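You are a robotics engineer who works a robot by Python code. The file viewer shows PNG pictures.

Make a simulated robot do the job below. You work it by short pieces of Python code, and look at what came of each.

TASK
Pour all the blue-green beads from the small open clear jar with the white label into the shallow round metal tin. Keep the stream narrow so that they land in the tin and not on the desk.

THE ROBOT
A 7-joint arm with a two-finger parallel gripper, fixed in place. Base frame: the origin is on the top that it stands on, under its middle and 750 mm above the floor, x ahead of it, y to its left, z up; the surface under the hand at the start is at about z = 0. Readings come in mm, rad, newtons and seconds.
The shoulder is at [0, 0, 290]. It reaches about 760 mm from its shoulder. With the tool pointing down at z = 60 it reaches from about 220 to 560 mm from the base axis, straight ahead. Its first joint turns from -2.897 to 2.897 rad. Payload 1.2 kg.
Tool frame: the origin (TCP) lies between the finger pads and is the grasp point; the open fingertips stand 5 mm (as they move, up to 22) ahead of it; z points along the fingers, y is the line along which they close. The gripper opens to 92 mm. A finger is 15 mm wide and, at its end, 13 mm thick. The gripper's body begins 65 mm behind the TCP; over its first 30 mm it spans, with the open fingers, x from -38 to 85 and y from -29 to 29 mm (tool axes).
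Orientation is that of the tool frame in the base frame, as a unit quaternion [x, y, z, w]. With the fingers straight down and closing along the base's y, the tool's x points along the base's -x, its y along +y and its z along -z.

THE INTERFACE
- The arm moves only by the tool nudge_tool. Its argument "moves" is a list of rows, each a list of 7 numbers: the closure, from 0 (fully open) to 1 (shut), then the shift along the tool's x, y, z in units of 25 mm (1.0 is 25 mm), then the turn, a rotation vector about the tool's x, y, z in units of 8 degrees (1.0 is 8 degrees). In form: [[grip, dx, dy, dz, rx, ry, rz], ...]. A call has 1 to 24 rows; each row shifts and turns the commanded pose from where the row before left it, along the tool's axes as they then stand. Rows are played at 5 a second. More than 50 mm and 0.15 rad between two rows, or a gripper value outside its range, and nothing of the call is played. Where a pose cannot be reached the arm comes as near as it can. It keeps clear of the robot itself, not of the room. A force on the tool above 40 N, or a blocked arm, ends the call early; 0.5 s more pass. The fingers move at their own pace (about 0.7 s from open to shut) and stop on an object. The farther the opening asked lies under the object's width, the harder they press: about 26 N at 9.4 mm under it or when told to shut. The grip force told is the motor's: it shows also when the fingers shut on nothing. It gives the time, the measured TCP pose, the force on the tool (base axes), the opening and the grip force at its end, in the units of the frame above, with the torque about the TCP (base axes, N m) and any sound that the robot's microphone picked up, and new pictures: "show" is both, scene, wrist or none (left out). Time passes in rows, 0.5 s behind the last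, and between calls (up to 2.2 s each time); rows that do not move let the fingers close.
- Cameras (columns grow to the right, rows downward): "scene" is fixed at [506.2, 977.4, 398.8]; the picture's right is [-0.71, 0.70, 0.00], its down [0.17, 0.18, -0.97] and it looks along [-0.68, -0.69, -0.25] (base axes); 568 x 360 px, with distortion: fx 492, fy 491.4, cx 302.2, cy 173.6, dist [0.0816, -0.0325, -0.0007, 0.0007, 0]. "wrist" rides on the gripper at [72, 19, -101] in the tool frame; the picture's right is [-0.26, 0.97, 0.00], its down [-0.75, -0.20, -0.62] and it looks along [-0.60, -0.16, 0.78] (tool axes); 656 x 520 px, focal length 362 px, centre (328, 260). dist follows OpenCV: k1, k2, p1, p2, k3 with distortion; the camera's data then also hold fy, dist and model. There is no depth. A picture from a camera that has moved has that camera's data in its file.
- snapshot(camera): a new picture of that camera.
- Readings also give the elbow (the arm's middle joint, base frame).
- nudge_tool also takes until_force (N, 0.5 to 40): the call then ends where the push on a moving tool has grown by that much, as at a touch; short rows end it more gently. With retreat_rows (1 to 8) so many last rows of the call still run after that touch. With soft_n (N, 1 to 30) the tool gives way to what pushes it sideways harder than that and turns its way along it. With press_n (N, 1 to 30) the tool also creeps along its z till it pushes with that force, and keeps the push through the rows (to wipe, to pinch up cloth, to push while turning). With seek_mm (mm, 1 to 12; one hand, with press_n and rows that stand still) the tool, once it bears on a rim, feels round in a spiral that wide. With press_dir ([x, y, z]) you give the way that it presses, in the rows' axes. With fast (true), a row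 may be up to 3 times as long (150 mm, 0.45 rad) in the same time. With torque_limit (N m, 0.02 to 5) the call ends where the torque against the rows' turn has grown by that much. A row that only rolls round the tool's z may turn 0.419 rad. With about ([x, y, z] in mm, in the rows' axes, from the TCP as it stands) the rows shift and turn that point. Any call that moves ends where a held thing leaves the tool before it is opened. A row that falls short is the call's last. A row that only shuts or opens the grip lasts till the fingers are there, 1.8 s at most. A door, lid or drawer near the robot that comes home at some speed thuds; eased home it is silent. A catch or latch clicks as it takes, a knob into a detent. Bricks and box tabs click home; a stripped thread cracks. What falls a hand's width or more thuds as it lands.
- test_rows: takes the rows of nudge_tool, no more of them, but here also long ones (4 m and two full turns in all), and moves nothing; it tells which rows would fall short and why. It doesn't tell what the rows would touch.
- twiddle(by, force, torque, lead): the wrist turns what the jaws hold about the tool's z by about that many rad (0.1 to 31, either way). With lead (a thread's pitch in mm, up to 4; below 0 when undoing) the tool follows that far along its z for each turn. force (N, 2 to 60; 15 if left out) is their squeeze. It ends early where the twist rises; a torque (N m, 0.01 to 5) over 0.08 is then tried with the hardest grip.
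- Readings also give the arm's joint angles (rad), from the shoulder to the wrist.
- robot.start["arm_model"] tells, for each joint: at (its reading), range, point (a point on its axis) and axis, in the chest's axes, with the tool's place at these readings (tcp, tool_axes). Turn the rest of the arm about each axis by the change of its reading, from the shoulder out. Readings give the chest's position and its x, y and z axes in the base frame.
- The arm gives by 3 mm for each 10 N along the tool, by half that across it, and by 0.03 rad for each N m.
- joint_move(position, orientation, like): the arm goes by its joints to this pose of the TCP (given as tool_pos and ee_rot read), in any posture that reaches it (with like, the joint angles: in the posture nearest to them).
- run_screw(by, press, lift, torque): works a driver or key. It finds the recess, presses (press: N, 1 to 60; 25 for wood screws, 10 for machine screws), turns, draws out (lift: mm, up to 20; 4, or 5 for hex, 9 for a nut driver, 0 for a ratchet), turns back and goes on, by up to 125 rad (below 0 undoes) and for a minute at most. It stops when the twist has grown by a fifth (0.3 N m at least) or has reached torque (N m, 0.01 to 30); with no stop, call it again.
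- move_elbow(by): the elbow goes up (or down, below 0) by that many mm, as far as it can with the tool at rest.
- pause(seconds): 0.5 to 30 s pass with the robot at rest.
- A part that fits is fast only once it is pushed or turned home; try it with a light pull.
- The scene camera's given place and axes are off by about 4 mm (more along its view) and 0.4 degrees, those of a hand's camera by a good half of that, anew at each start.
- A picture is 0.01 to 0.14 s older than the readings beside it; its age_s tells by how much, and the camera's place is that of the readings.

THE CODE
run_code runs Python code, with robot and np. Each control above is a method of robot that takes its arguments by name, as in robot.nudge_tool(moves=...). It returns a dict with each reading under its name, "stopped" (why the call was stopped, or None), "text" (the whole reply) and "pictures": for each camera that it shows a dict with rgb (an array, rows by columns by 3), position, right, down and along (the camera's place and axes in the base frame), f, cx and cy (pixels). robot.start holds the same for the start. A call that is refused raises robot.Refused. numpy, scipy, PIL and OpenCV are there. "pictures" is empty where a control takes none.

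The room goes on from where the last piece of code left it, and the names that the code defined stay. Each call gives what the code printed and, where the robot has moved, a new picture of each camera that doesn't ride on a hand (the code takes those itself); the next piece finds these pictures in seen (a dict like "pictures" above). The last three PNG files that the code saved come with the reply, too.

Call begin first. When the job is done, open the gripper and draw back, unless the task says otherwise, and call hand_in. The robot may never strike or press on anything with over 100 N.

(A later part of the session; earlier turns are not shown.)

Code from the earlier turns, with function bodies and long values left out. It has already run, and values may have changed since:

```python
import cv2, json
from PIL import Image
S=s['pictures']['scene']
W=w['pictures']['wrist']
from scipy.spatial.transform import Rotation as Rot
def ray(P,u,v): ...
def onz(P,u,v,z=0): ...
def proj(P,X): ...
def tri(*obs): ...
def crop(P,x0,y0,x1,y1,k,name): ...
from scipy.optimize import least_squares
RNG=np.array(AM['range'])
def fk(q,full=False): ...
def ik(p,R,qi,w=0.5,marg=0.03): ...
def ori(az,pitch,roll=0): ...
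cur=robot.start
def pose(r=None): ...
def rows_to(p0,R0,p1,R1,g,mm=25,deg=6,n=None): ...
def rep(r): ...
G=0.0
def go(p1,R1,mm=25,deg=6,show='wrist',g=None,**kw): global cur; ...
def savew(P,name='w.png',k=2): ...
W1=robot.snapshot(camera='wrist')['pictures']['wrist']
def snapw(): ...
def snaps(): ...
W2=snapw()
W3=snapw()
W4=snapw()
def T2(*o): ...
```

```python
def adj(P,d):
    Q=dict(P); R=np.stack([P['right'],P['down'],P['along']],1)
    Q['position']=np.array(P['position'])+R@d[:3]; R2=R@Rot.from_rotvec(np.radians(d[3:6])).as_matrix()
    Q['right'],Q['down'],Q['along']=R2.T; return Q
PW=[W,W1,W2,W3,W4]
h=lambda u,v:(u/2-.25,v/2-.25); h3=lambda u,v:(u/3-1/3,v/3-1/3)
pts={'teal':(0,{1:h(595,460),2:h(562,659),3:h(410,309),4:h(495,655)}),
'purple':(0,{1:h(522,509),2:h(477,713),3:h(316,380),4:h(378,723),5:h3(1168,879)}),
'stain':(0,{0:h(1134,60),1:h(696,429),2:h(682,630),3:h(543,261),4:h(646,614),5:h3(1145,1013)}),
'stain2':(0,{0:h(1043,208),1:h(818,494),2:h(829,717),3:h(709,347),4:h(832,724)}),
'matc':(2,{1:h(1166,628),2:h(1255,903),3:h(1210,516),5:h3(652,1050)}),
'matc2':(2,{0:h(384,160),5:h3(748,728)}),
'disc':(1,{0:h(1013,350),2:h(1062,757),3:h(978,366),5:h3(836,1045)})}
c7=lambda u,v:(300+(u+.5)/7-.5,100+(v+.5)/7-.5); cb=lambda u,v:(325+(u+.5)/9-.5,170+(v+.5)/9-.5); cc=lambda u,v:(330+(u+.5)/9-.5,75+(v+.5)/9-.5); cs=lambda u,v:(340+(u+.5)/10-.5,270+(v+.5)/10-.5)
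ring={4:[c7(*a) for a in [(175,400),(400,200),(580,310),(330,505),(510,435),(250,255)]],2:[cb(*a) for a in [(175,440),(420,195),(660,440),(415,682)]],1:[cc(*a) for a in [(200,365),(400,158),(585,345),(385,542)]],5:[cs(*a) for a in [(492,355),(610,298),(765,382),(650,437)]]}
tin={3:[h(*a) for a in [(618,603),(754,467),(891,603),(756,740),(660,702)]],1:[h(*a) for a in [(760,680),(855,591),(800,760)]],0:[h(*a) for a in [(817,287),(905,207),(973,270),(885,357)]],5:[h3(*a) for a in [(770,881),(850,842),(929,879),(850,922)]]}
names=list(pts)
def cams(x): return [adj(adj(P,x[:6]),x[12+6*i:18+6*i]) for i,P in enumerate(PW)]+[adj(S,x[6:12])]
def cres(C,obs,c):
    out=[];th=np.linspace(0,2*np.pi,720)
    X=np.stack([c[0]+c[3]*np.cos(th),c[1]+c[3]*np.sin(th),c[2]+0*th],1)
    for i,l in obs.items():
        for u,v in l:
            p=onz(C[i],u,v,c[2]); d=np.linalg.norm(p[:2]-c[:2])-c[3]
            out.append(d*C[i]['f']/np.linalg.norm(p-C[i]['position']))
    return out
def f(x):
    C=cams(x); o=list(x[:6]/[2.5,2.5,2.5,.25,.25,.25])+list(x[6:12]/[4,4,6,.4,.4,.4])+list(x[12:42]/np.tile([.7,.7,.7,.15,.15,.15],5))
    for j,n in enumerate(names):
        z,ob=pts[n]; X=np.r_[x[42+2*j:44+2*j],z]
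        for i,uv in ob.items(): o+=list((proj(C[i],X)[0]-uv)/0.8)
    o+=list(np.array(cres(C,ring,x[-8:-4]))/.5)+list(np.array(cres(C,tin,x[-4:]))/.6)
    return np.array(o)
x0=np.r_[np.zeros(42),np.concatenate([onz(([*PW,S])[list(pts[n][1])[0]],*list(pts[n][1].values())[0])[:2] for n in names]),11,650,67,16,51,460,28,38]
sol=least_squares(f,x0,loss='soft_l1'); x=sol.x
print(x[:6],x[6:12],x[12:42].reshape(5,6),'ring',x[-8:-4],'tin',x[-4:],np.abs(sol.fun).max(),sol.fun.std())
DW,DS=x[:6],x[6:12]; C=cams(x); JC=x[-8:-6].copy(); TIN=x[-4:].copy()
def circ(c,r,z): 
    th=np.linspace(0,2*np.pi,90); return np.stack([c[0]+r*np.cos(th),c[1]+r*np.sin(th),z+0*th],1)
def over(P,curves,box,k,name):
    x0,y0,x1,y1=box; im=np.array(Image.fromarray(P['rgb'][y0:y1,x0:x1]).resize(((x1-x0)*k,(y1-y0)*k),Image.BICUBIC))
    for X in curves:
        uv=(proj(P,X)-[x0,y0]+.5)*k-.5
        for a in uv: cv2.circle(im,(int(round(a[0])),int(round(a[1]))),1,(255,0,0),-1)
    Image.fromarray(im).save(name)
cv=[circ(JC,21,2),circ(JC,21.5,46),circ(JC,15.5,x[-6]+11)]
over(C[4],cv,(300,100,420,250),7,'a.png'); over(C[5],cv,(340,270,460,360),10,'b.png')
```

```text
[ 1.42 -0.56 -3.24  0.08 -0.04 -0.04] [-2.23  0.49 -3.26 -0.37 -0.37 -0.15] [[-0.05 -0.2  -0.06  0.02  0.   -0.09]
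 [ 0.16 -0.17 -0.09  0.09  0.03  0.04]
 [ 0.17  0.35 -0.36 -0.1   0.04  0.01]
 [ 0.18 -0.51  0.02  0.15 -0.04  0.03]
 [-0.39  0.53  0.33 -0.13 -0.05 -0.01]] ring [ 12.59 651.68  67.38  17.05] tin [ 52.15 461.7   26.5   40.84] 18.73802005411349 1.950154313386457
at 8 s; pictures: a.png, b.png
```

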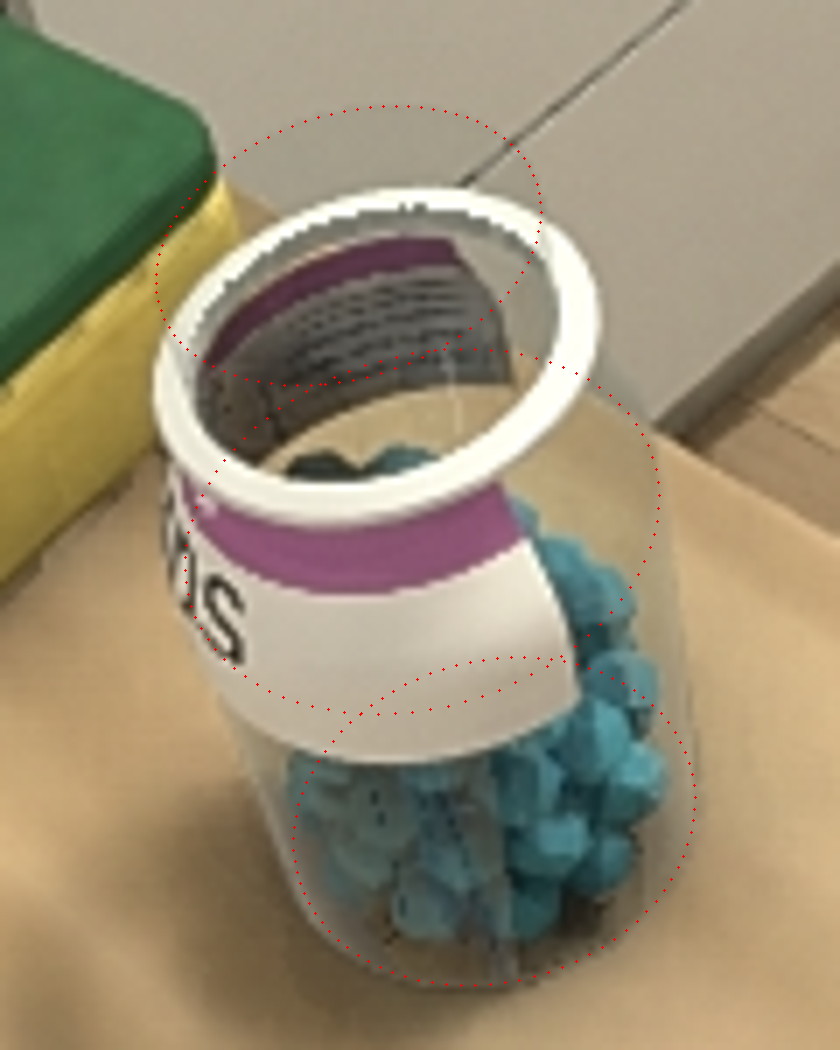

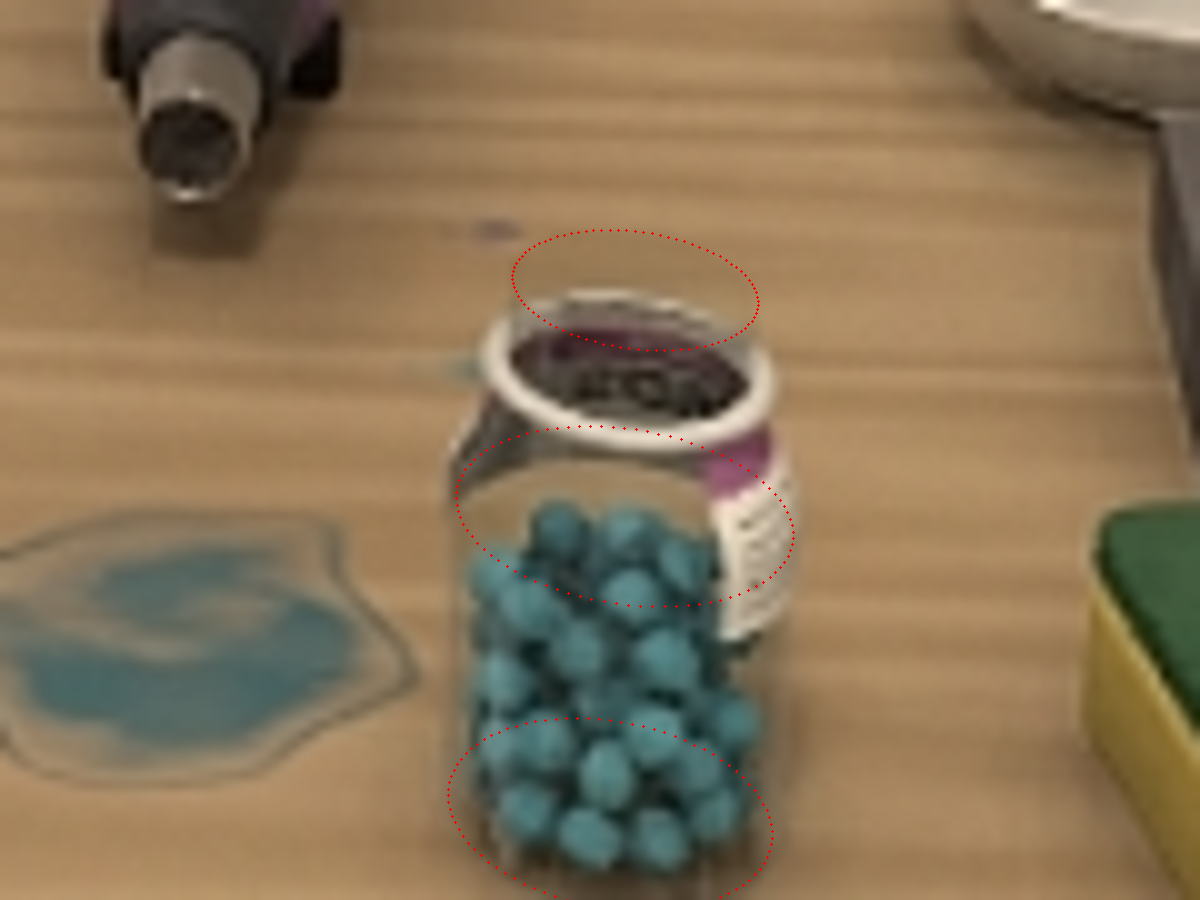

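```python
cvt=[circ(TIN,TIN[3],TIN[2]),circ(TIN,TIN[3]-1,1)]
over(C[5],cvt,(240,270,330,335),10,'a.png'); over(C[3],cvt,(290,215,465,390),5,'b.png')
JH=78.4
def box(xs,ys,zs): return np.array([[a,b,c] for a in xs for b in ys for c in zs],float)
fing=np.vstack([box([-8,0,8],[-36,-22,22,36],np.arange(-25,21,5)),box([-11,0,11],[-44,44],[-34,-25,-16]),box([-9,9],[-36,36],[-50])])
body=np.vstack([box([-38,0,40],[-32,32],[-65,-100]),box([62,82,105],[0,45],[-90,-140])])
th=np.linspace(0,2*np.pi,24,endpoint=False)
wr=np.vstack([np.stack([42*np.cos(th),42*np.sin(th),z+0*th],1) for z in (-120,-160,-200,-235)])
prof=[(22,z) for z in np.arange(0,51,4)]+[(21,54),(19.5,59),(17.5,63),(18.6,66),(18.6,69),(15.7,72),(15.7,75),(15.7,JH)]
jarp=np.vstack([np.stack([r*np.cos(th),r*np.sin(th),z+0*th],1) for r,z in prof])
def rimd(X):
    d=np.linalg.norm(X[:,:2]-TIN[:2],axis=1)-TIN[3]; return np.min(np.hypot(d,np.maximum(X[:,2]-28.5,0)))
def pourpose(az,p,phi,t,lip,gz):
    b=np.radians(az+90-phi); d=np.array([np.cos(b),np.sin(b),0]); Rt=Rot.from_rotvec(np.cross([0,0,1],d)*np.radians(t)).as_matrix()
    L=d*15+np.array([0,0,JH-gz]); P=np.r_[TIN[:2]+d[:2]*lip[0],lip[1]]-Rt@L
    return P,Rt@ori(az,p),(jarp-[0,0,gz])@Rt.T+P
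qn=np.array(cur['joint angles'])
for p in (20,):
 for az in (80,95,110,125):
  for phi in (0,20,40):
    q=qn.copy(); out=[];em=0;mm=9;zs=[]
    for t in (0,30,60,75,90,105,120,135,150):
        lip=(-14,np.interp(t,[0,60,75,90,105,120],[130,62,50,40,34,30]))
        P,R,J=pourpose(az,p,phi,t,lip,33); q,e=ik(P,R,q); em=max(em,e); mm=min(mm,np.min(np.minimum(q-RNG[:,0],RNG[:,1]-q)))
        zs.append([(fing@R.T+P)[:,2].min(),(body@R.T+P)[:,2].min(),(wr@R.T+P)[:,2].min(),rimd(fing@R.T+P),rimd(J)])
    print(p,az,phi,'err %.1f marg %.2f'%(em,mm),np.min(zs,0).round(0),q)
```

```text
20 80 0 err 17.3 marg 0.03 [  9. -50. -33.   0.   4.] [-1.27  1.48  0.24  1.8   0.   -1.98  0.3 ]
20 80 20 err 60.9 marg 0.03 [ 11. -34.   3.   0.   4.] [-1.06  1.8   0.95  1.47  0.   -1.98 -0.43]
20 80 40 err 0.0 marg 0.03 [ 12. -20.  36.   0.   4.] [-2.22  1.94 -1.08  0.75  1.05  1.41  1.51]
20 95 0 err 7.8 marg 0.03 [  9. -50. -33.   0.   4.] [-0.51  2.03  0.74  1.7  -1.44 -0.38 -1.82]
20 95 20 err 25.6 marg 0.03 [ 11. -34.   3.   0.   4.] [-1.02  1.63  0.75  1.76  0.   -1.98 -0.26]
20 95 40 err 0.0 marg 0.03 [ 12. -20.  36.   0.   4.] [-2.14  1.65 -0.34  1.05  1.44  0.51  1.5 ]
20 110 0 err 0.0 marg 0.03 [  9. -50. -33.   0.   4.] [-0.58  1.88  0.57  1.59 -1.44 -0.28 -1.47]
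20 110 20 err 0.0 marg 0.04 [ 11. -34.   3.   0.   4.] [-0.99  1.58  0.7   1.88  0.47 -1.97  0.24]
20 110 40 err 0.0 marg 0.03 [ 12. -20.  36.   0.   4.] [-2.07  1.51 -0.14  1.4   1.44  0.07  1.73]
20 125 0 err 0.0 marg 0.03 [  9. -50. -33.   0.   4.] [-0.64  1.8   0.46  1.41 -1.44 -0.1  -1.14]
20 125 20 err 0.0 marg 0.10 [ 11. -34.   3.   0.   4.] [-1.62  1.42 -0.31  1.9  -0.81 -1.91  0.  ]
20 125 40 err 0.0 marg 0.03 [ 12. -20.  36.   0.   4.] [-2.04  1.46 -0.12  1.64  1.44 -0.26  1.93]
at 8 s; pictures: a.png, b.png
```

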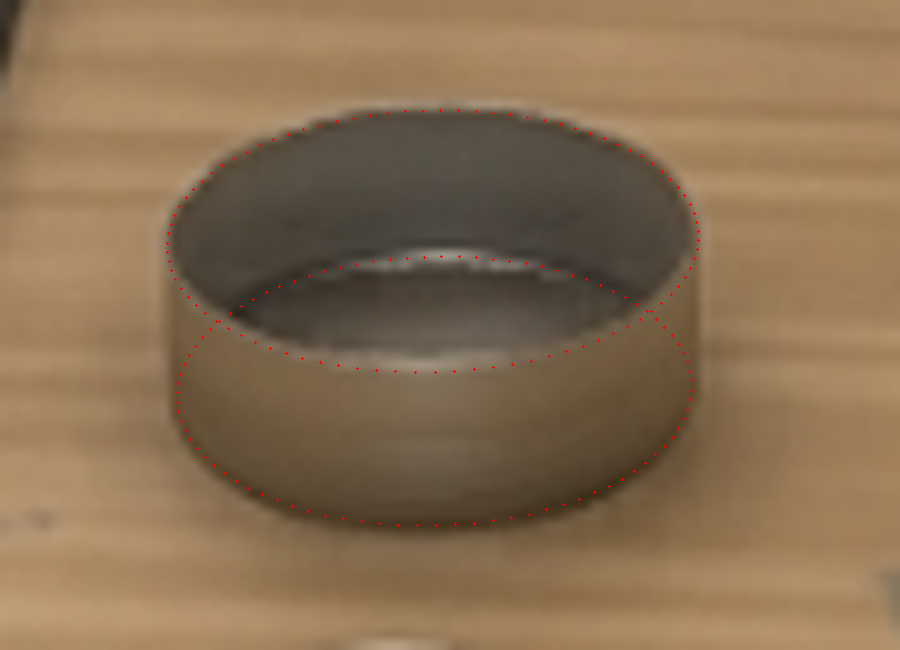

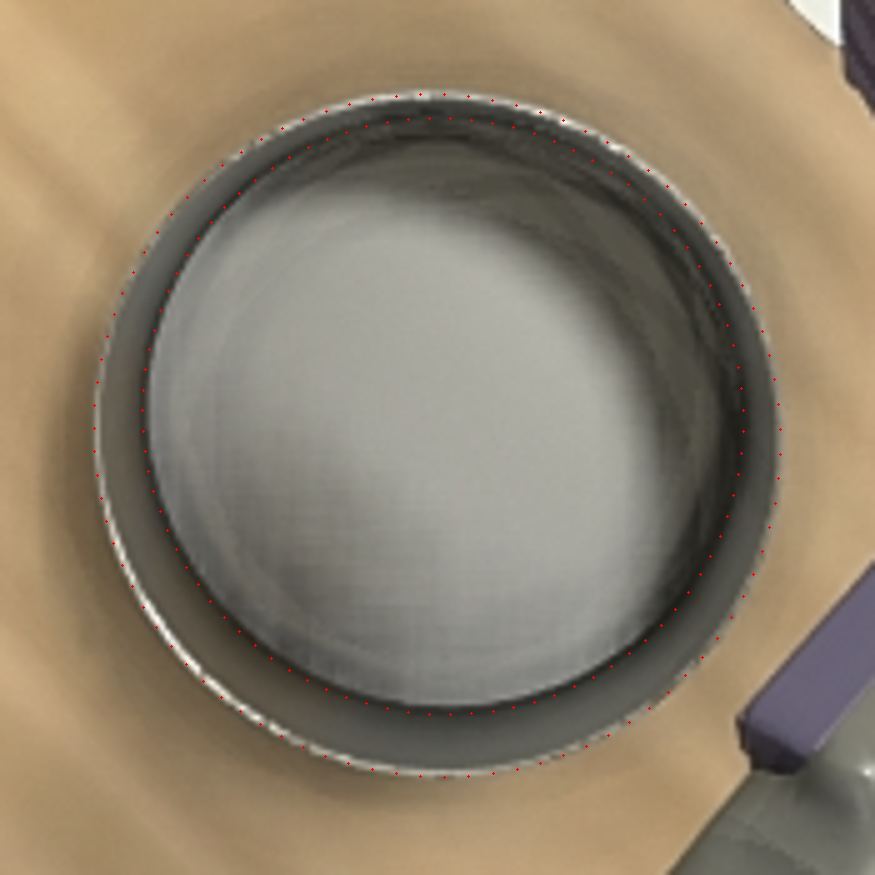

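```python
sph=Rot.random(200,random_state=0).apply([0,0,1.])
body=np.vstack([box([-38,0,30],[-30,30],[-65,-100]),np.array([80,21,-112])+27*sph])
wr=np.vstack([np.stack([r*np.cos(th),r*np.sin(th),z+0*th],1) for r,z in ((33,-120),(36,-160),(40,-200),(40,-235))])
ts=np.arange(50,151,10)
lipf=lambda t:(-14,np.interp(t,[0,50,60,75,90,105,120],[130,70,62,50,42,36,32]))
for p in (15,):
 for beta in (180,195,210,225,240):
  for phi in (25,40,55):
    az=beta-90+phi
    q,_=ik(np.array([60,480,120.]),ori(110,p),qn); em=0;mm=9;zs=[];qs=[]
    for t in ts:
        P,R,J=pourpose(az,p,phi,t,lipf(t),32); q,e=ik(P,R,q); em=max(em,e); mm=min(mm,np.min(np.minimum(q-RNG[:,0],RNG[:,1]-q)));qs.append(q)
        zs.append([(fing@R.T+P)[:,2].min(),(body@R.T+P)[:,2].min(),(wr@R.T+P)[:,2].min(),rimd(fing@R.T+P),rimd(J)])
    print(p,beta,phi,'err %.1f marg %.2f step %.2f'%(em,mm,np.abs(np.diff(qs,axis=0)).max()),np.min(zs,0).round(0),qs[0],q)
```

```text
15 180 25 err 0.0 marg 0.10 step 0.23 [ 10. -11.  35.   0.   7.] [-0.61  1.22  0.56  2.02 -0.43 -0.68  1.05] [-0.86  1.65  0.92  1.94  0.66 -1.9   0.17]
15 180 40 err 0.0 marg 0.03 step 0.29 [11. -3. 57.  0.  7.] [-0.64  1.1   0.55  1.93 -0.26 -0.3   1.2 ] [-1.95  1.37 -0.05  1.79  1.44 -0.47  1.95]
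15 180 55 err 0.0 marg 0.03 step 0.21 [15.  3. 68.  1.  7.] [-0.71  1.04  0.51  1.76 -0.19  0.09  1.26] [-1.88  1.33  0.09  1.62  1.44 -0.24  1.62]
15 195 25 err 0.0 marg 0.24 step 0.22 [ 10. -11.  35.   0.   7.] [-0.6   1.24  0.51  1.84 -0.52 -0.29  0.94] [-1.5   1.31 -0.16  1.98 -0.73 -1.77 -0.09]
15 195 40 err 0.0 marg 0.03 step 0.54 [11. -3. 57.  0.  7.] [-0.67  1.14  0.48  1.72 -0.39  0.03  1.07] [-1.96  1.41 -0.19  1.92  1.44 -0.78  2.13]
15 195 55 err 0.0 marg 0.03 step 0.26 [15.  3. 68.  1.  7.] [-0.79  1.1   0.41  1.53 -0.33  0.38  1.14] [-1.82  1.3   0.09  1.82  1.44 -0.57  1.72]
15 210 25 err 0.0 marg 0.03 step 0.37 [ 10. -11.  35.   0.   7.] [-0.65  1.27  0.46  1.6  -0.61  0.07  0.93] [-0.7   1.63  0.47  1.88 -1.44 -0.76 -1.59]
15 210 40 err 0.0 marg 0.42 step 0.21 [11. -3. 57.  0.  7.] [-0.75  1.21  0.41  1.46 -0.52  0.36  1.02] [-1.34  1.21  0.07  2.04 -0.28 -1.59  0.05]
15 210 55 err 0.0 marg 0.03 step 0.44 [15.  3. 68.  1.  7.] [-0.88  1.2   0.33  1.25 -0.49  0.67  1.09] [-1.76  1.3   0.03  1.94  1.44 -0.92  1.79]
15 225 25 err 0.0 marg 0.07 step 0.27 [ 10. -11.  35.   0.   7.] [-0.73  1.36  0.42  1.29 -0.74  0.42  0.97] [-0.78  1.5   0.27  1.76 -1.4  -0.55 -1.25]
15 225 40 err 0.0 marg 0.03 step 0.51 [11. -3. 57.  0.  7.] [-0.83  1.33  0.38  1.13 -0.67  0.69  1.03] [-0.9   1.44  0.25  1.92 -1.44 -0.93 -1.39]
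15 225 55 err 0.0 marg 0.51 step 0.27 [15.  3. 68.  1.  7.] [-0.94  1.36  0.37  0.9  -0.59  1.    1.05] [-1.28  1.15  0.2   2.06  0.07 -1.46  0.18]
15 240 25 err 0.0 marg 0.14 step 0.22 [ 10. -11.  35.   0.   7.] [-0.79  1.54  0.55  0.89 -0.78  0.86  1.  ] [-0.76  1.5   0.25  1.57 -1.32 -0.22 -1.03]
15 240 40 err 0.0 marg 0.21 step 0.30 [11. -3. 57.  0.  7.] [-0.89  1.53  0.6   0.72 -0.58  1.15  0.9 ] [-0.81  1.4   0.25  1.81 -1.26 -0.56 -1.2 ]
15 240 55 err 0.0 marg 0.21 step 0.51 [15.  3. 68.  1.  7.] [-1.05  1.57  0.59  0.43 -0.27  1.45  0.66] [-0.96  1.32  0.2   1.96 -1.25 -0.97 -1.25]
at 8 s; pictures: none, as the robot has not moved
```

```python
TIN[2]=29
def rimd(X):
    d=np.linalg.norm(X[:,:2]-TIN[:2],axis=1)-TIN[3]; return np.min(np.hypot(d,np.maximum(X[:,2]-29,0)))
def minlip(az,p,phi,t,off,gz):
    best=None
    for z in np.arange(140,27,-1.):
        P,R,J=pourpose(az,p,phi,t,(off,z),gz); F=fing@R.T+P;B=body@R.T+P
        if rimd(F)<4 or rimd(J)<5 or F[:,2].min()<8 or B[:,2].min()<10 or rimd(B)<8: break
        best=z
    return best
ts=np.array([50,60,70,80,90,100,110,120,130,140,150])
print(ts)
for gz in (28,33):
  for phi in (20,30,40,50,60):
    for off in (-12,-18):
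        print(gz,phi,off,[minlip(100,15,phi,t,off,gz) for t in ts])
def sv(q):
    a,B,pt=fk(q,True);Jm=[]
    for i in range(7):
        dq=np.zeros(7);dq[i]=1e-4;a2,B2=fk(q+dq);Jm.append(np.r_[(a2-a)/200,Rot.from_matrix(B2@B.T).as_rotvec()]/1e-4)
    return np.linalg.svd(np.array(Jm))[1][-1]
for beta in (205,215,225,235,245):
  for phi in (30,35,40,45,50):
    az=beta-90+phi;p=15
    q,_=ik(np.array([60,480,120.]),ori(110,p),qn); em=0;mm=9;qs=[];ss=[]
    for t in np.arange(0,141,10):
        P,R,J=pourpose(az,p,phi,t,lipf(t),32); q,e=ik(P,R,q); em=max(em,e); mm=min(mm,np.min(np.minimum(q-RNG[:,0],RNG[:,1]-q)));qs.append(q);ss.append(sv(q))
    print(beta,phi,'err %.1f marg %.2f step %.2f sv %.2f'%(em,mm,np.abs(np.diff(qs,axis=0)).max(),min(ss[5:])),qs[0],q)
```

```text
[ 50  60  70  80  90 100 110 120 130 140 150]
28 20 -12 [np.float64(90.0), np.float64(80.0), np.float64(53.0), np.float64(47.0), np.float64(41.0), np.float64(35.0), np.float64(30.0), np.float64(28.0), np.float64(28.0), np.float64(38.0), np.float64(54.0)]
28 20 -18 [np.float64(86.0), np.float64(62.0), np.float64(53.0), np.float64(45.0), np.float64(40.0), np.float64(36.0), np.float64(31.0), np.float64(28.0), np.float64(28.0), np.float64(38.0), np.float64(54.0)]
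28 30 -12 [np.float64(90.0), np.float64(81.0), np.float64(53.0), np.float64(47.0), np.float64(41.0), np.float64(35.0), np.float64(30.0), np.float64(28.0), np.float64(28.0), np.float64(30.0), np.float64(47.0)]
28 30 -18 [np.float64(87.0), np.float64(62.0), np.float64(53.0), np.float64(45.0), np.float64(40.0), np.float64(36.0), np.float64(31.0), np.float64(28.0), np.float64(28.0), np.float64(30.0), np.float64(47.0)]
28 40 -12 [np.float64(88.0), np.float64(80.0), np.float64(53.0), np.float64(47.0), np.float64(41.0), np.float64(36.0), np.float64(30.0), np.float64(28.0), np.float64(28.0), np.float64(28.0), np.float64(42.0)]
28 40 -18 [np.float64(84.0), np.float64(61.0), np.float64(52.0), np.float64(45.0), np.float64(40.0), np.float64(36.0), np.float64(31.0), np.float64(28.0), np.float64(28.0), np.float64(28.0), np.float64(42.0)]
28 50 -12 [np.float64(86.0), np.float64(78.0), np.float64(53.0), np.float64(47.0), np.float64(41.0), np.float64(35.0), np.float64(30.0), np.float64(28.0), np.float64(28.0), np.float64(28.0), np.float64(38.0)]
28 50 -18 [np.float64(83.0), np.float64(59.0), np.float64(50.0), np.float64(45.0), np.float64(40.0), np.float64(36.0), np.float64(31.0), np.float64(28.0), np.float64(28.0), np.float64(28.0), np.float64(38.0)]
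28 60 -12 [np.float64(81.0), np.float64(60.0), np.float64(53.0), np.float64(47.0), np.float64(41.0), np.float64(35.0), np.float64(30.0), np.float64(28.0), np.float64(28.0), np.float64(28.0), np.float64(35.0)]
28 60 -18 [np.float64(64.0), np.float64(56.0), np.float64(50.0), np.float64(45.0), np.float64(40.0), np.float64(36.0), np.float64(31.0), np.float64(28.0), np.float64(28.0), np.float64(28.0), np.float64(35.0)]
33 20 -12 [np.float64(90.0), np.float64(80.0), np.float64(71.0), np.float64(47.0), np.float64(41.0), np.float64(35.0), np.float64(30.0), np.float64(28.0), np.float64(28.0), np.float64(42.0), np.float64(58.0)]
33 20 -18 [np.float64(85.0), np.float64(77.0), np.float64(52.0), np.float64(45.0), np.float64(40.0), np.float64(36.0), np.float64(31.0), np.float64(28.0), np.float64(28.0), np.float64(42.0), np.float64(58.0)]
33 30 -12 [np.float64(90.0), np.float64(81.0), np.float64(73.0), np.float64(47.0), np.float64(41.0), np.float64(35.0), np.float64(30.0), np.float64(28.0), np.float64(28.0), np.float64(34.0), np.float64(51.0)]
33 30 -18 [np.float64(86.0), np.float64(78.0), np.float64(52.0), np.float64(45.0), np.float64(40.0), np.float64(36.0), np.float64(31.0), np.float64(28.0), np.float64(28.0), np.float64(34.0), np.float64(51.0)]
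33 40 -12 [np.float64(89.0), np.float64(79.0), np.float64(72.0), np.float64(47.0), np.float64(41.0), np.float64(36.0), np.float64(30.0), np.float64(28.0), np.float64(28.0), np.float64(28.0), np.float64(46.0)]
33 40 -18 [np.float64(85.0), np.float64(77.0), np.float64(51.0), np.float64(45.0), np.float64(40.0), np.float64(36.0), np.float64(31.0), np.float64(28.0), np.float64(28.0), np.float64(28.0), np.float64(46.0)]
33 50 -12 [np.float64(83.0), np.float64(76.0), np.float64(53.0), np.float64(47.0), np.float64(41.0), np.float64(35.0), np.float64(30.0), np.float64(28.0), np.float64(28.0), np.float64(28.0), np.float64(42.0)]
33 50 -18 [np.float64(81.0), np.float64(56.0), np.float64(50.0), np.float64(45.0), np.float64(40.0), np.float64(36.0), np.float64(31.0), np.float64(28.0), np.float64(28.0), np.float64(28.0), np.float64(42.0)]
33 60 -12 [np.float64(80.0), np.float64(73.0), np.float64(53.0), np.float64(47.0), np.float64(41.0), np.float64(35.0), np.float64(30.0), np.float64(28.0), np.float64(28.0), np.float64(28.0), np.float64(39.0)]
33 60 -18 [np.float64(77.0), np.float64(56.0), np.float64(50.0), np.float64(45.0), np.float64(40.0), np.float64(36.0), np.float64(31.0), np.float64(28.0), np.float64(28.0), np.float64(28.0), np.float64(39.0)]
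205 30 err 0.0 marg 0.26 step 0.52 sv 0.11 [-0.51  1.48  0.69  1.39 -0.7   0.6   1.68] [-1.63  1.33 -0.46  1.98 -1.21 -1.58 -0.16]
205 35 err 0.0 marg 0.52 step 0.19 sv 0.11 [-0.53  1.52  0.73  1.28 -0.69  0.75  1.69] [-1.31  1.18  0.04  2.04 -0.46 -1.48  0.07]
205 40 err 0.0 marg 0.49 step 0.20 sv 0.12 [-0.55  1.57  0.8   1.17 -0.65  0.91  1.68] [-1.04  1.23  0.5   2.06  0.25 -1.45  0.3 ]
205 45 err 0.0 marg 0.43 step 0.40 sv 0.12 [-0.57  1.63  0.89  1.06 -0.58  1.08  1.64] [-0.88  1.42  0.89  2.02  0.98 -1.46  0.58]
205 50 err 0.0 marg 0.14 step 0.47 sv 0.18 [-0.61  1.68  0.98  0.93 -0.47  1.24  1.57] [-1.45  1.21  0.34  1.98  1.33 -1.06  1.53]
215 30 err 0.0 marg 0.13 step 0.40 sv 0.25 [-0.56  1.58  0.81  1.15 -0.64  0.91  1.68] [-0.86  1.42  0.28  1.92 -1.34 -0.92 -1.13]
215 35 err 0.0 marg 0.14 step 0.49 sv 0.18 [-0.58  1.64  0.9   1.04 -0.56  1.08  1.64] [-0.96  1.36  0.21  1.96 -1.33 -1.08 -1.06]
215 40 err 0.0 marg 0.37 step 0.37 sv 0.09 [-0.63  1.69  0.99  0.91 -0.46  1.25  1.57] [-1.36  1.21 -0.17  2.   -1.06 -1.35 -0.4 ]
215 45 err 0.0 marg 0.33 step 0.23 sv 0.12 [-0.69  1.73  1.06  0.76 -0.34  1.42  1.47] [-1.23  1.13  0.15  2.06 -0.29 -1.34  0.05]
215 50 err 0.0 marg 0.29 step 0.23 sv 0.12 [-0.8   1.77  1.12  0.54 -0.2   1.61  1.35] [-1.06  1.17  0.51  2.06  0.39 -1.32  0.36]
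225 30 err 0.0 marg 0.29 step 0.31 sv 0.33 [-0.64  1.69  0.99  0.89 -0.45  1.25  1.56] [-0.75  1.41  0.34  1.86 -1.17 -0.64 -1.03]
225 35 err 0.0 marg 0.33 step 0.35 sv 0.31 [-0.71  1.73  1.07  0.74 -0.33  1.42  1.47] [-0.79  1.37  0.34  1.91 -1.14 -0.76 -1.03]
225 40 err 0.0 marg 0.29 step 0.40 sv 0.24 [-0.82  1.77  1.13  0.51 -0.18  1.62  1.34] [-0.86  1.32  0.31  1.96 -1.09 -0.9  -0.98]
225 45 err 6.3 marg 0.18 step 0.42 sv 0.19 [-0.98  1.8   1.13  0.21 -0.    1.83  1.15] [-0.87  1.29  0.35  2.   -0.96 -1.01 -0.92]
225 50 err 18.1 marg 0.13 step 0.39 sv 0.13 [-0.99  1.79  1.1   0.21 -0.    1.88  1.12] [-1.06  1.17  0.22  2.03 -0.74 -1.17 -0.55]
235 30 err 0.0 marg 0.28 step 0.26 sv 0.27 [-0.84  1.78  1.13  0.49 -0.17  1.62  1.33] [-0.69  1.42  0.38  1.75 -1.08 -0.37 -0.95]
235 35 err 7.2 marg 0.18 step 0.28 sv 0.28 [-0.98  1.8   1.13  0.21 -0.    1.82  1.15] [-0.63  1.42  0.49  1.84 -0.95 -0.44 -1.02]
235 40 err 151.1 marg 0.03 step 0.87 sv 0.04 [-1.    1.79  1.11  0.21 -0.    1.87  1.13] [-0.95  2.03 -0.06  0.06 -1.16 -0.2   0.11]
235 45 err 166.3 marg 0.03 step 0.67 sv 0.05 [-1.01  1.78  1.07  0.21 -0.    1.92  1.1 ] [-0.97  2.03 -0.02  0.06 -1.09 -0.16  0.09]
235 50 err 41.8 marg 0.04 step 0.39 sv 0.21 [-1.03  1.77  1.04  0.21 -0.    1.97  1.07] [-0.82  1.26  0.39  1.98 -0.85 -0.86 -0.9 ]
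245 30 err 91.2 marg 0.03 step 0.61 sv 0.04 [-1.01  1.79  1.11  0.21 -0.    1.86  1.13] [-0.92  2.03 -0.06  0.06 -1.4  -0.14  0.11]
245 35 err 107.1 marg 0.03 step 0.77 sv 0.05 [-1.02  1.78  1.08  0.21 -0.    1.91  1.1 ] [-0.93  2.02 -0.05  0.06 -1.34 -0.11  0.09]
245 40 err 122.9 marg 0.03 step 0.82 sv 0.04 [-1.04  1.77  1.05  0.21 -0.    1.96  1.07] [-0.94  2.02 -0.04  0.06 -1.28 -0.1   0.08]
245 45 err 138.6 marg 0.03 step 0.87 sv 0.04 [-1.04  1.75  1.01  0.26 -0.    1.98  1.04] [-0.95  2.01 -0.03  0.06 -1.21 -0.08  0.07]
245 50 err 154.0 marg 0.03 step 0.94 sv 0.03 [-1.03  1.72  0.96  0.33 -0.    1.98  1.  ] [-0.96  2.01 -0.02  0.06 -1.14 -0.07  0.06]
at 8 s; pictures: none, as the robot has not moved
```

```python
CMD=[np.array([14.1,560.1,110.1]),pose()[1]]
def mkrows(poses,g,start=None):
    p0,R0=start or CMD; rows=[]
    for p1,R1 in poses:
        rows.append([float(v) for v in [g,*(R0.T@(p1-p0)/25),*(np.degrees(Rot.from_matrix(R0.T@R1).as_rotvec())/8)]]); p0,R0=p1,R1
    return rows
def interp(p1,R1,mm=20,deg=5,start=None,ease=True):
    p0,R0=start or CMD; p1=np.array(p1,float); rv=Rot.from_matrix(R0.T@R1).as_rotvec()
    n=max(1,int(np.ceil((1.5 if ease else 1)*max(np.linalg.norm(p1-p0)/mm,np.degrees(np.linalg.norm(rv))/deg))))
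    ss=np.arange(1,n+1)/n
    if ease: ss=3*ss**2-2*ss**3
    return [(p0+(p1-p0)*s,R0@Rot.from_rotvec(rv*s).as_matrix()) for s in ss]
def play(poses,g=None,quiet=False,**kw):
    global cur,CMD
    g=G if g is None else g
    for i in range(0,len(poses),24):
        ch=poses[i:i+24]; cur=robot.nudge_tool(moves=mkrows(ch,g),show='none',**kw)
        if cur['stopped']: CMD=list(pose()); rep(cur); return False
        CMD=[ch[-1][0].copy(),ch[-1][1].copy()]
    p,R=pose()
    if not quiet: rep(cur); print('   err',p-CMD[0],np.degrees(Rot.from_matrix(R@CMD[1].T).as_rotvec()))
    return True
def mv(p,R,mm=20,deg=5,**kw): return play(interp(p,R,mm,deg),**kw)
PIT,GZ,PHI=17,31,32
def beta(t): return np.interp(t,[0,60,200],[185,227,227])
def lipz(t): return np.interp(t,[0,30,50,60,70,80,90,100,110,120,130,140,150,160],[150,120,92,80,62,49,43,38,33,31,31,36,50,66])
def PP(t,dz=0,off=-17):
    return pourpose(beta(t)-90+PHI,PIT,PHI,t,(off,lipz(t)+dz),GZ)
for t in range(0,161,10):
    P,R,J=PP(t); F=fing@R.T+P;B=body@R.T+P
    print(t,P,'fing %.0f %.0f jar %.0f body %.0f %.0f wr %.0f'%(F[:,2].min(),rimd(F),rimd(J),B[:,2].min(),rimd(B),(wr@R.T+P)[:,2].min()))
path=interp(*PP(0,50)[:2],40,8,ease=False)
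path+=[PP(t,50)[:2] for t in np.linspace(0,150,24-len(path)+1)[1:]]
print(robot.test_rows(moves=mkrows(path,0))['text'])
```

```text
0 [ 84.03 464.49 102.6 ] fing 89 61 jar 43 body 85 75 wr 106
10 [ 91.28 470.02  95.92] fing 76 55 jar 34 body 81 76 wr 111
20 [ 96.88 477.1   90.59] fing 64 42 jar 25 body 79 79 wr 115
30 [100.41 485.24  86.45] fing 55 30 jar 22 body 78 83 wr 119
40 [101.6  493.81  79.33] fing 44 15 jar 24 body 75 83 wr 118
50 [100.38 502.17  73.02] fing 34 9 jar 26 body 72 77 wr 115
60 [ 96.86 509.64  69.29] fing 28 5 jar 25 body 72 71 wr 113
70 [ 97.62 510.46  59.88] fing 18 10 jar 16 body 67 56 wr 102
80 [ 97.36 510.18  55.54] fing 14 15 jar 9 body 66 44 wr 94
90 [ 96.07 508.8   58.  ] fing 16 18 jar 8 body 61 39 wr 90
100 [ 93.8  506.37  61.  ] fing 19 20 jar 7 body 56 34 wr 85
110 [ 90.62 502.96  63.31] fing 23 21 jar 7 body 50 30 wr 78
120 [ 86.63 498.67  67.69] fing 30 22 jar 9 body 40 27 wr 71
130 [ 81.93 493.64  72.96] fing 40 23 jar 13 body 24 26 wr 65
140 [ 76.69 488.01  81.95] fing 50 29 jar 19 body 12 27 wr 61
150 [ 71.05 481.97  98.55] fing 70 44 jar 31 body 8 33 wr 59
160 [ 65.19 475.68 115.67] fing 89 62 jar 43 body 7 30 wr 52
every row is in reach
at 8 s; pictures: scene
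```

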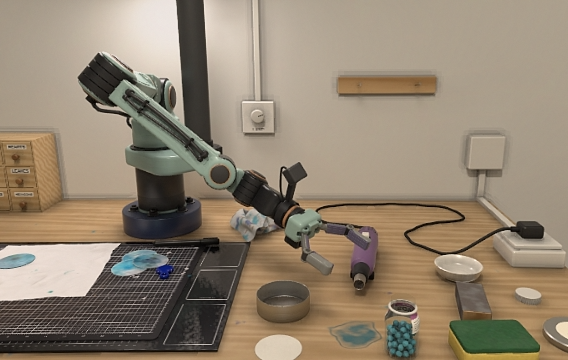

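```python
G=0.5
mv(*PP(0,50)[:2],30,8)
def both(name):
    s=adj(snaps(),DS); w=adj(snapw(),DW)
    a=Image.fromarray(s['rgb'][120:360,120:440]).resize((960,720),Image.LANCZOS); b=Image.fromarray(w['rgb']).resize((908,720),Image.LANCZOS)
    im=Image.new('RGB',(1868,720)); im.paste(a,(0,0)); im.paste(b,(960,0)); im.save(name); return s,w
for a,b in ((0,60),(60,90),(90,115),(115,140)):
    ok=play([PP(t,50)[:2] for t in np.linspace(a,b,int((b-a)/4)+1)[1:]])
    if not ok: break
    if b>60: sw=both('d%d.png'%b)
```

```text
t 10.0 pos [82.0, 464.2, 150.9] q [-0.389, 1.168, 0.735, 1.861, -0.609, 0.108, 1.726] F [0.0, 0.3, -0.1] w 46.2 0.1 stop None
  > joints allow a turn about the tool's z of: [1.745, -4.887]
   err [-2.03 -0.29 -1.7 ] [-0.   -0.08 -0.05]
t 13.3 pos [95.1, 510.1, 119.5] q [-0.744, 1.11, 0.461, 1.421, -0.593, 0.45, 0.867] F [0.2, 0.3, -0.6] w 46.2 0.0 stop None
  > joints allow a turn about the tool's z of: [3.316, -4.363]
   err [-1.76  0.46  0.21] [-0.02 -0.25  0.27]
t 15.1 pos [95.4, 509.1, 107.8] q [-0.784, 1.038, 0.361, 1.716, -0.606, -0.086, 0.34] F [-0.5, 0.2, 0.0] w 46.2 0.1 stop None
  > joints allow a turn about the tool's z of: [3.491, -3.665]
   err [-0.67  0.3  -0.2 ] [ 0.03 -0.07  0.22]
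t 16.9 pos [86.6, 502.3, 114.8] q [-0.815, 1.066, 0.307, 1.892, -0.777, -0.492, -0.178] F [0.6, 1.1, 0.4] w 46.2 0.2 stop None
  > joints allow a turn about the tool's z of: [3.84, -2.967]
   err [-2.12  1.38 -0.83] [-0.13 -0.32  0.26]
t 18.5 pos [76.0, 488.6, 131.9] q [-0.796, 1.213, 0.305, 1.967, -1.171, -0.705, -0.939] F [0.6, -0.5, -0.7] w 46.2 0.1 stop None
  > joints allow a turn about the tool's z of: [4.538, -2.094]
   err [-0.69  0.59 -0.05] [ 0.08 -0.42  0.16]
at 19 s; pictures: scene, d90.png, d115.png, d140.png
```

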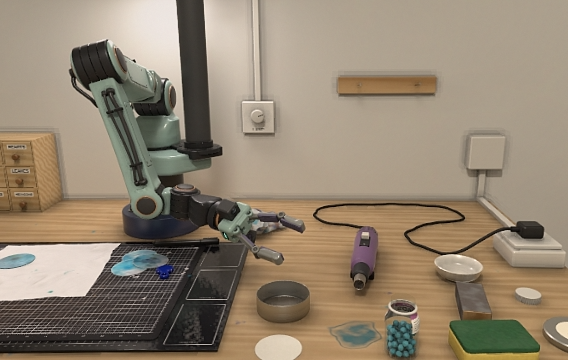

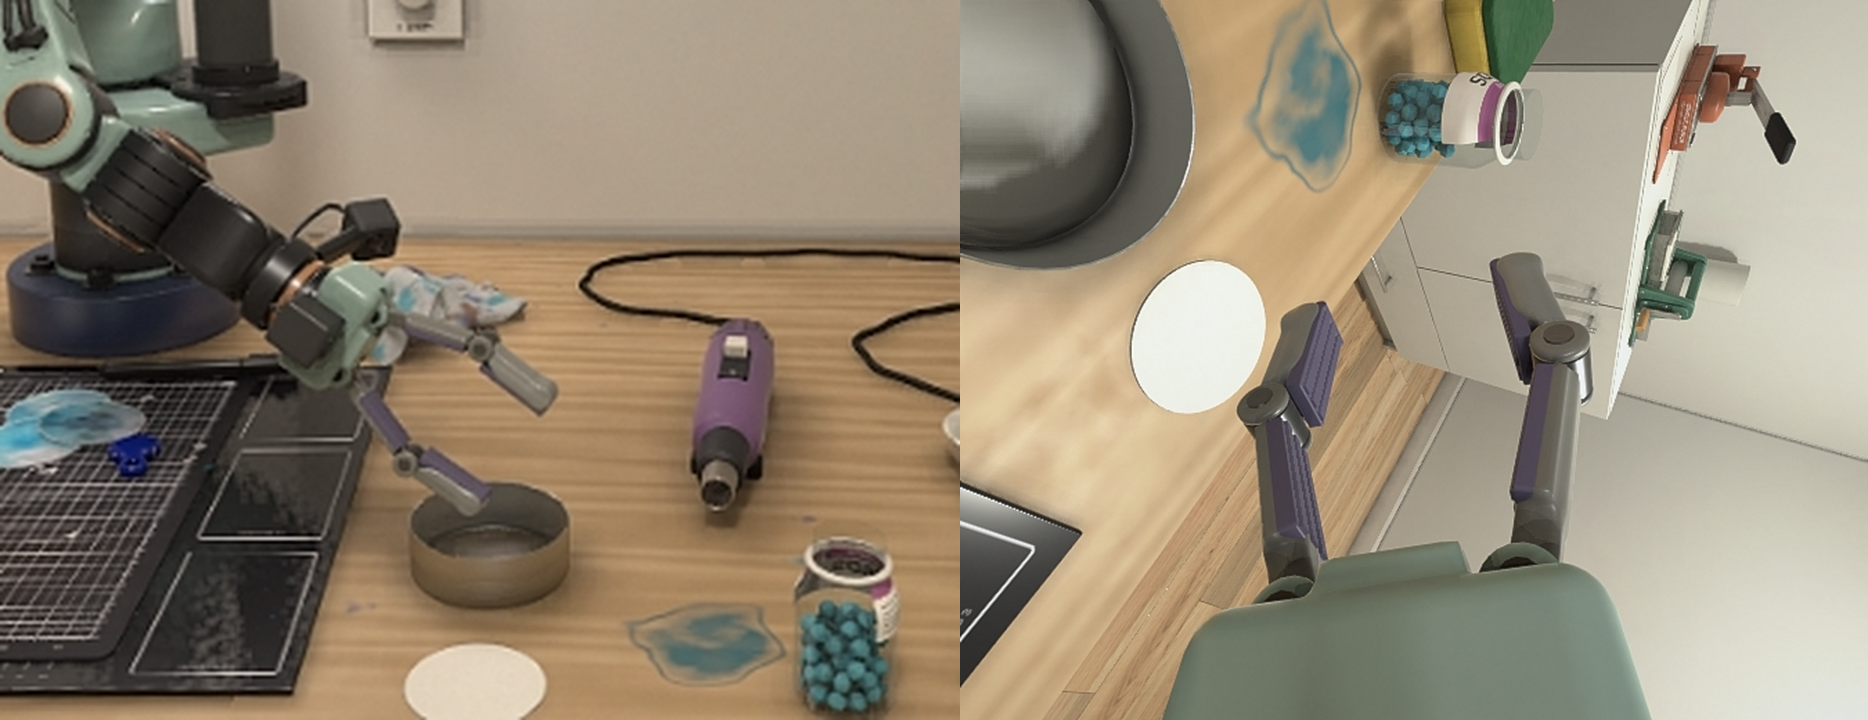

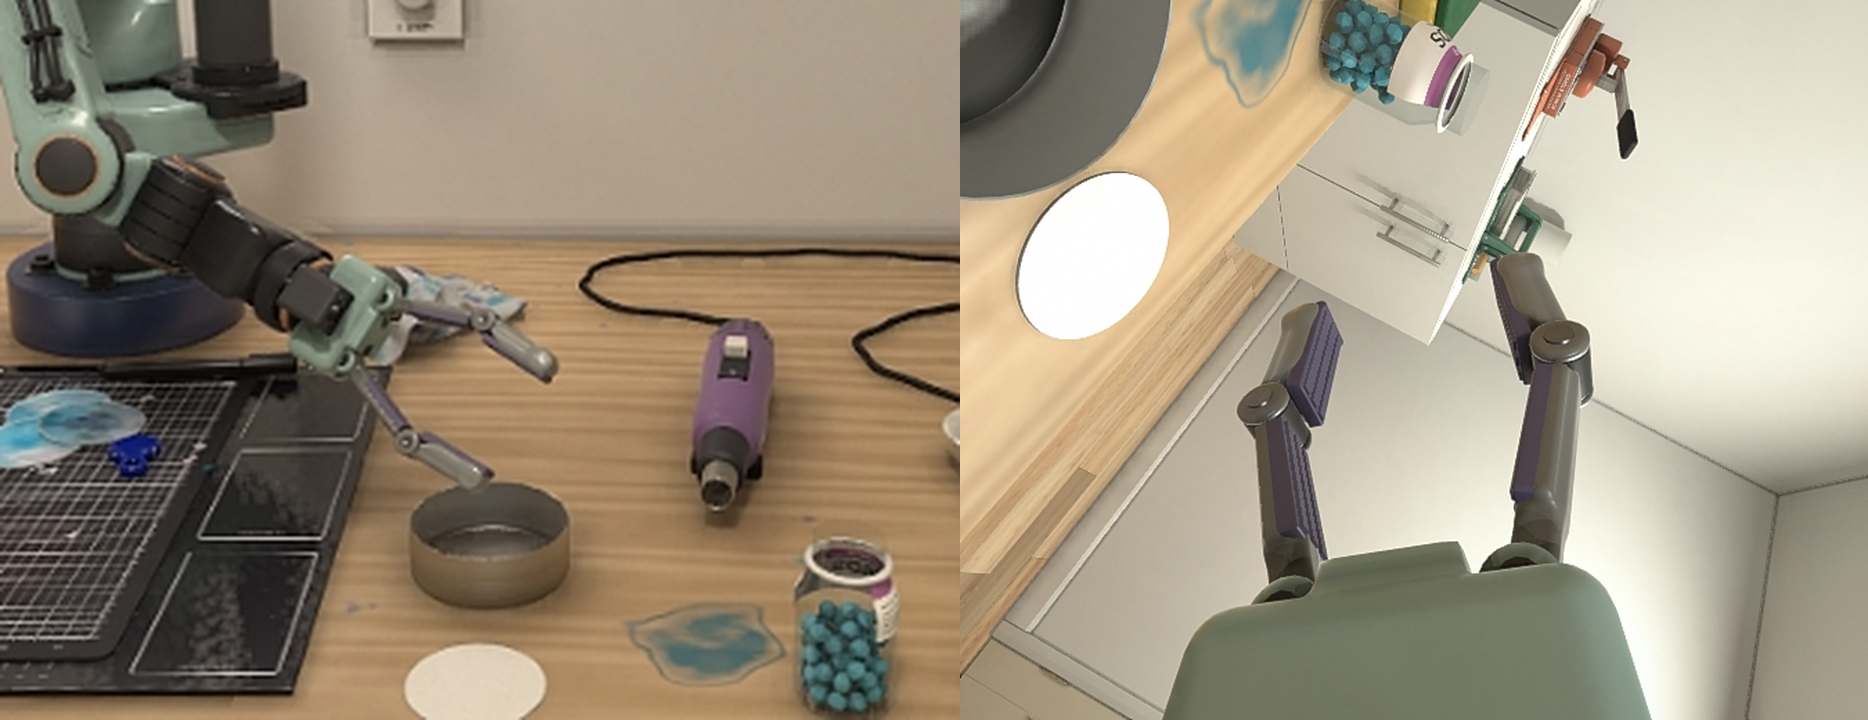

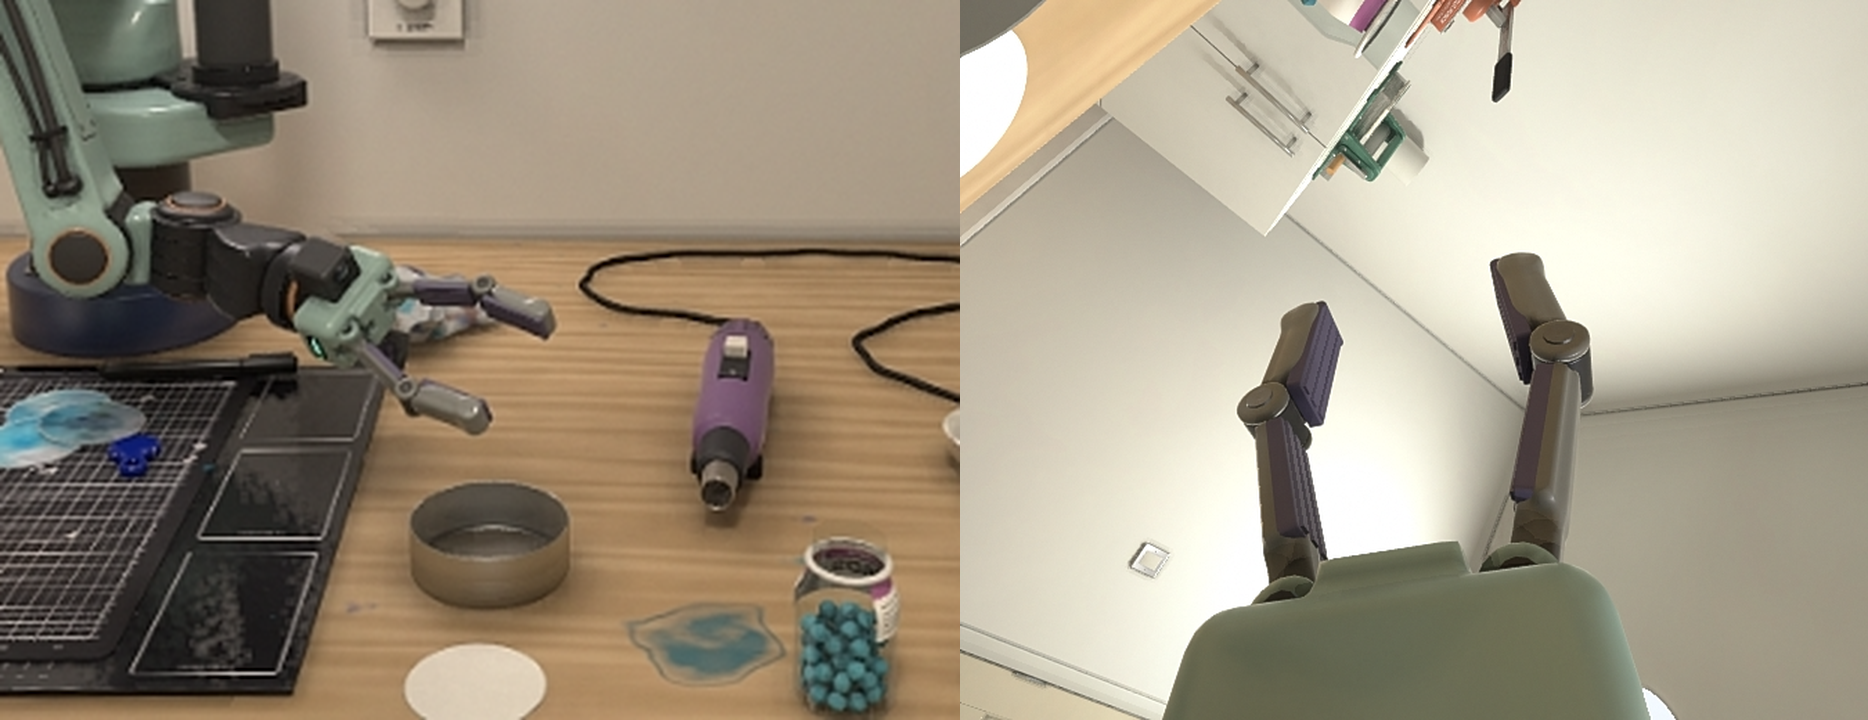

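```python
print(fk(np.array(cur['joint angles']),True)[2][3:])
play([PP(t,50)[:2] for t in np.linspace(140,70,15)[1:]])
s=adj(snaps(),DS);p,R=pose()
over(s,[fing@R.T+p,body[:12]@R.T+p,body[12::3]@R.T+p,p[None]],(190,150,340,320),6,'a.png')
play([PP(t,50)[:2] for t in np.linspace(70,0,15)[1:]])
G=0.0
RG=ori(120,PIT); PG=np.r_[JC,GZ]
pre=PG-RG[:,2]*60
mv(pre+[0,0,70],RG,25,6); mv(pre,RG,15)
s,w=both('b.png')
over(w,[circ(JC,22,2),circ(JC,22,46),circ(JC,15.5,JH)],(200,30,520,380),3,'c.png')
```

```text
[[190.91 207.36 365.28]
 [158.49 264.7  157.35]
 [116.03 297.43 151.18]
 [101.83 365.61 144.09]]
t 21.8 pos [94.9, 511.3, 108.8] q [-0.764, 1.08, 0.408, 1.525, -0.586, 0.258, 0.691] F [-0.1, 0.5, 0.1] w 46.2 0.1 stop None
  > joints allow a turn about the tool's z of: [3.316, -4.014]
   err [-2.72  0.84 -1.08] [ 0.22 -0.16  0.05]
t 25.1 pos [83.4, 465.2, 151.9] q [-0.398, 1.166, 0.728, 1.855, -0.616, 0.108, 1.731] F [-0.4, -0.2, -0.5] w 46.2 0.1 stop None
  > joints allow a turn about the tool's z of: [1.745, -4.887]
   err [-0.63  0.71 -0.7 ] [ 0.05 -0.28  0.13]
t 27.2 pos [41.2, 603.8, 118.4] q [-0.78, 1.414, 0.813, 1.33, -0.414, 0.026, 1.89] F [0.0, -0.4, -0.2] w 91.7 0.1 stop None
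  > joints allow a turn about the tool's z of: [1.92, -4.014]
   err [-0.08  1.81 -0.14] [ 0.42 -0.14  0.1 ]
t 29.0 pos [40.5, 602.8, 48.5] q [-0.826, 1.607, 0.77, 1.169, -0.482, 0.058, 1.806] F [-1.0, 0.6, 0.6] w 91.7 0.0 stop None
  > joints allow a turn about the tool's z of: [1.92, -3.665]
   err [-0.78  0.81 -0.04] [ 0.37 -0.19  0.29]
at 29 s; pictures: scene, a.png, b.png, c.png
```

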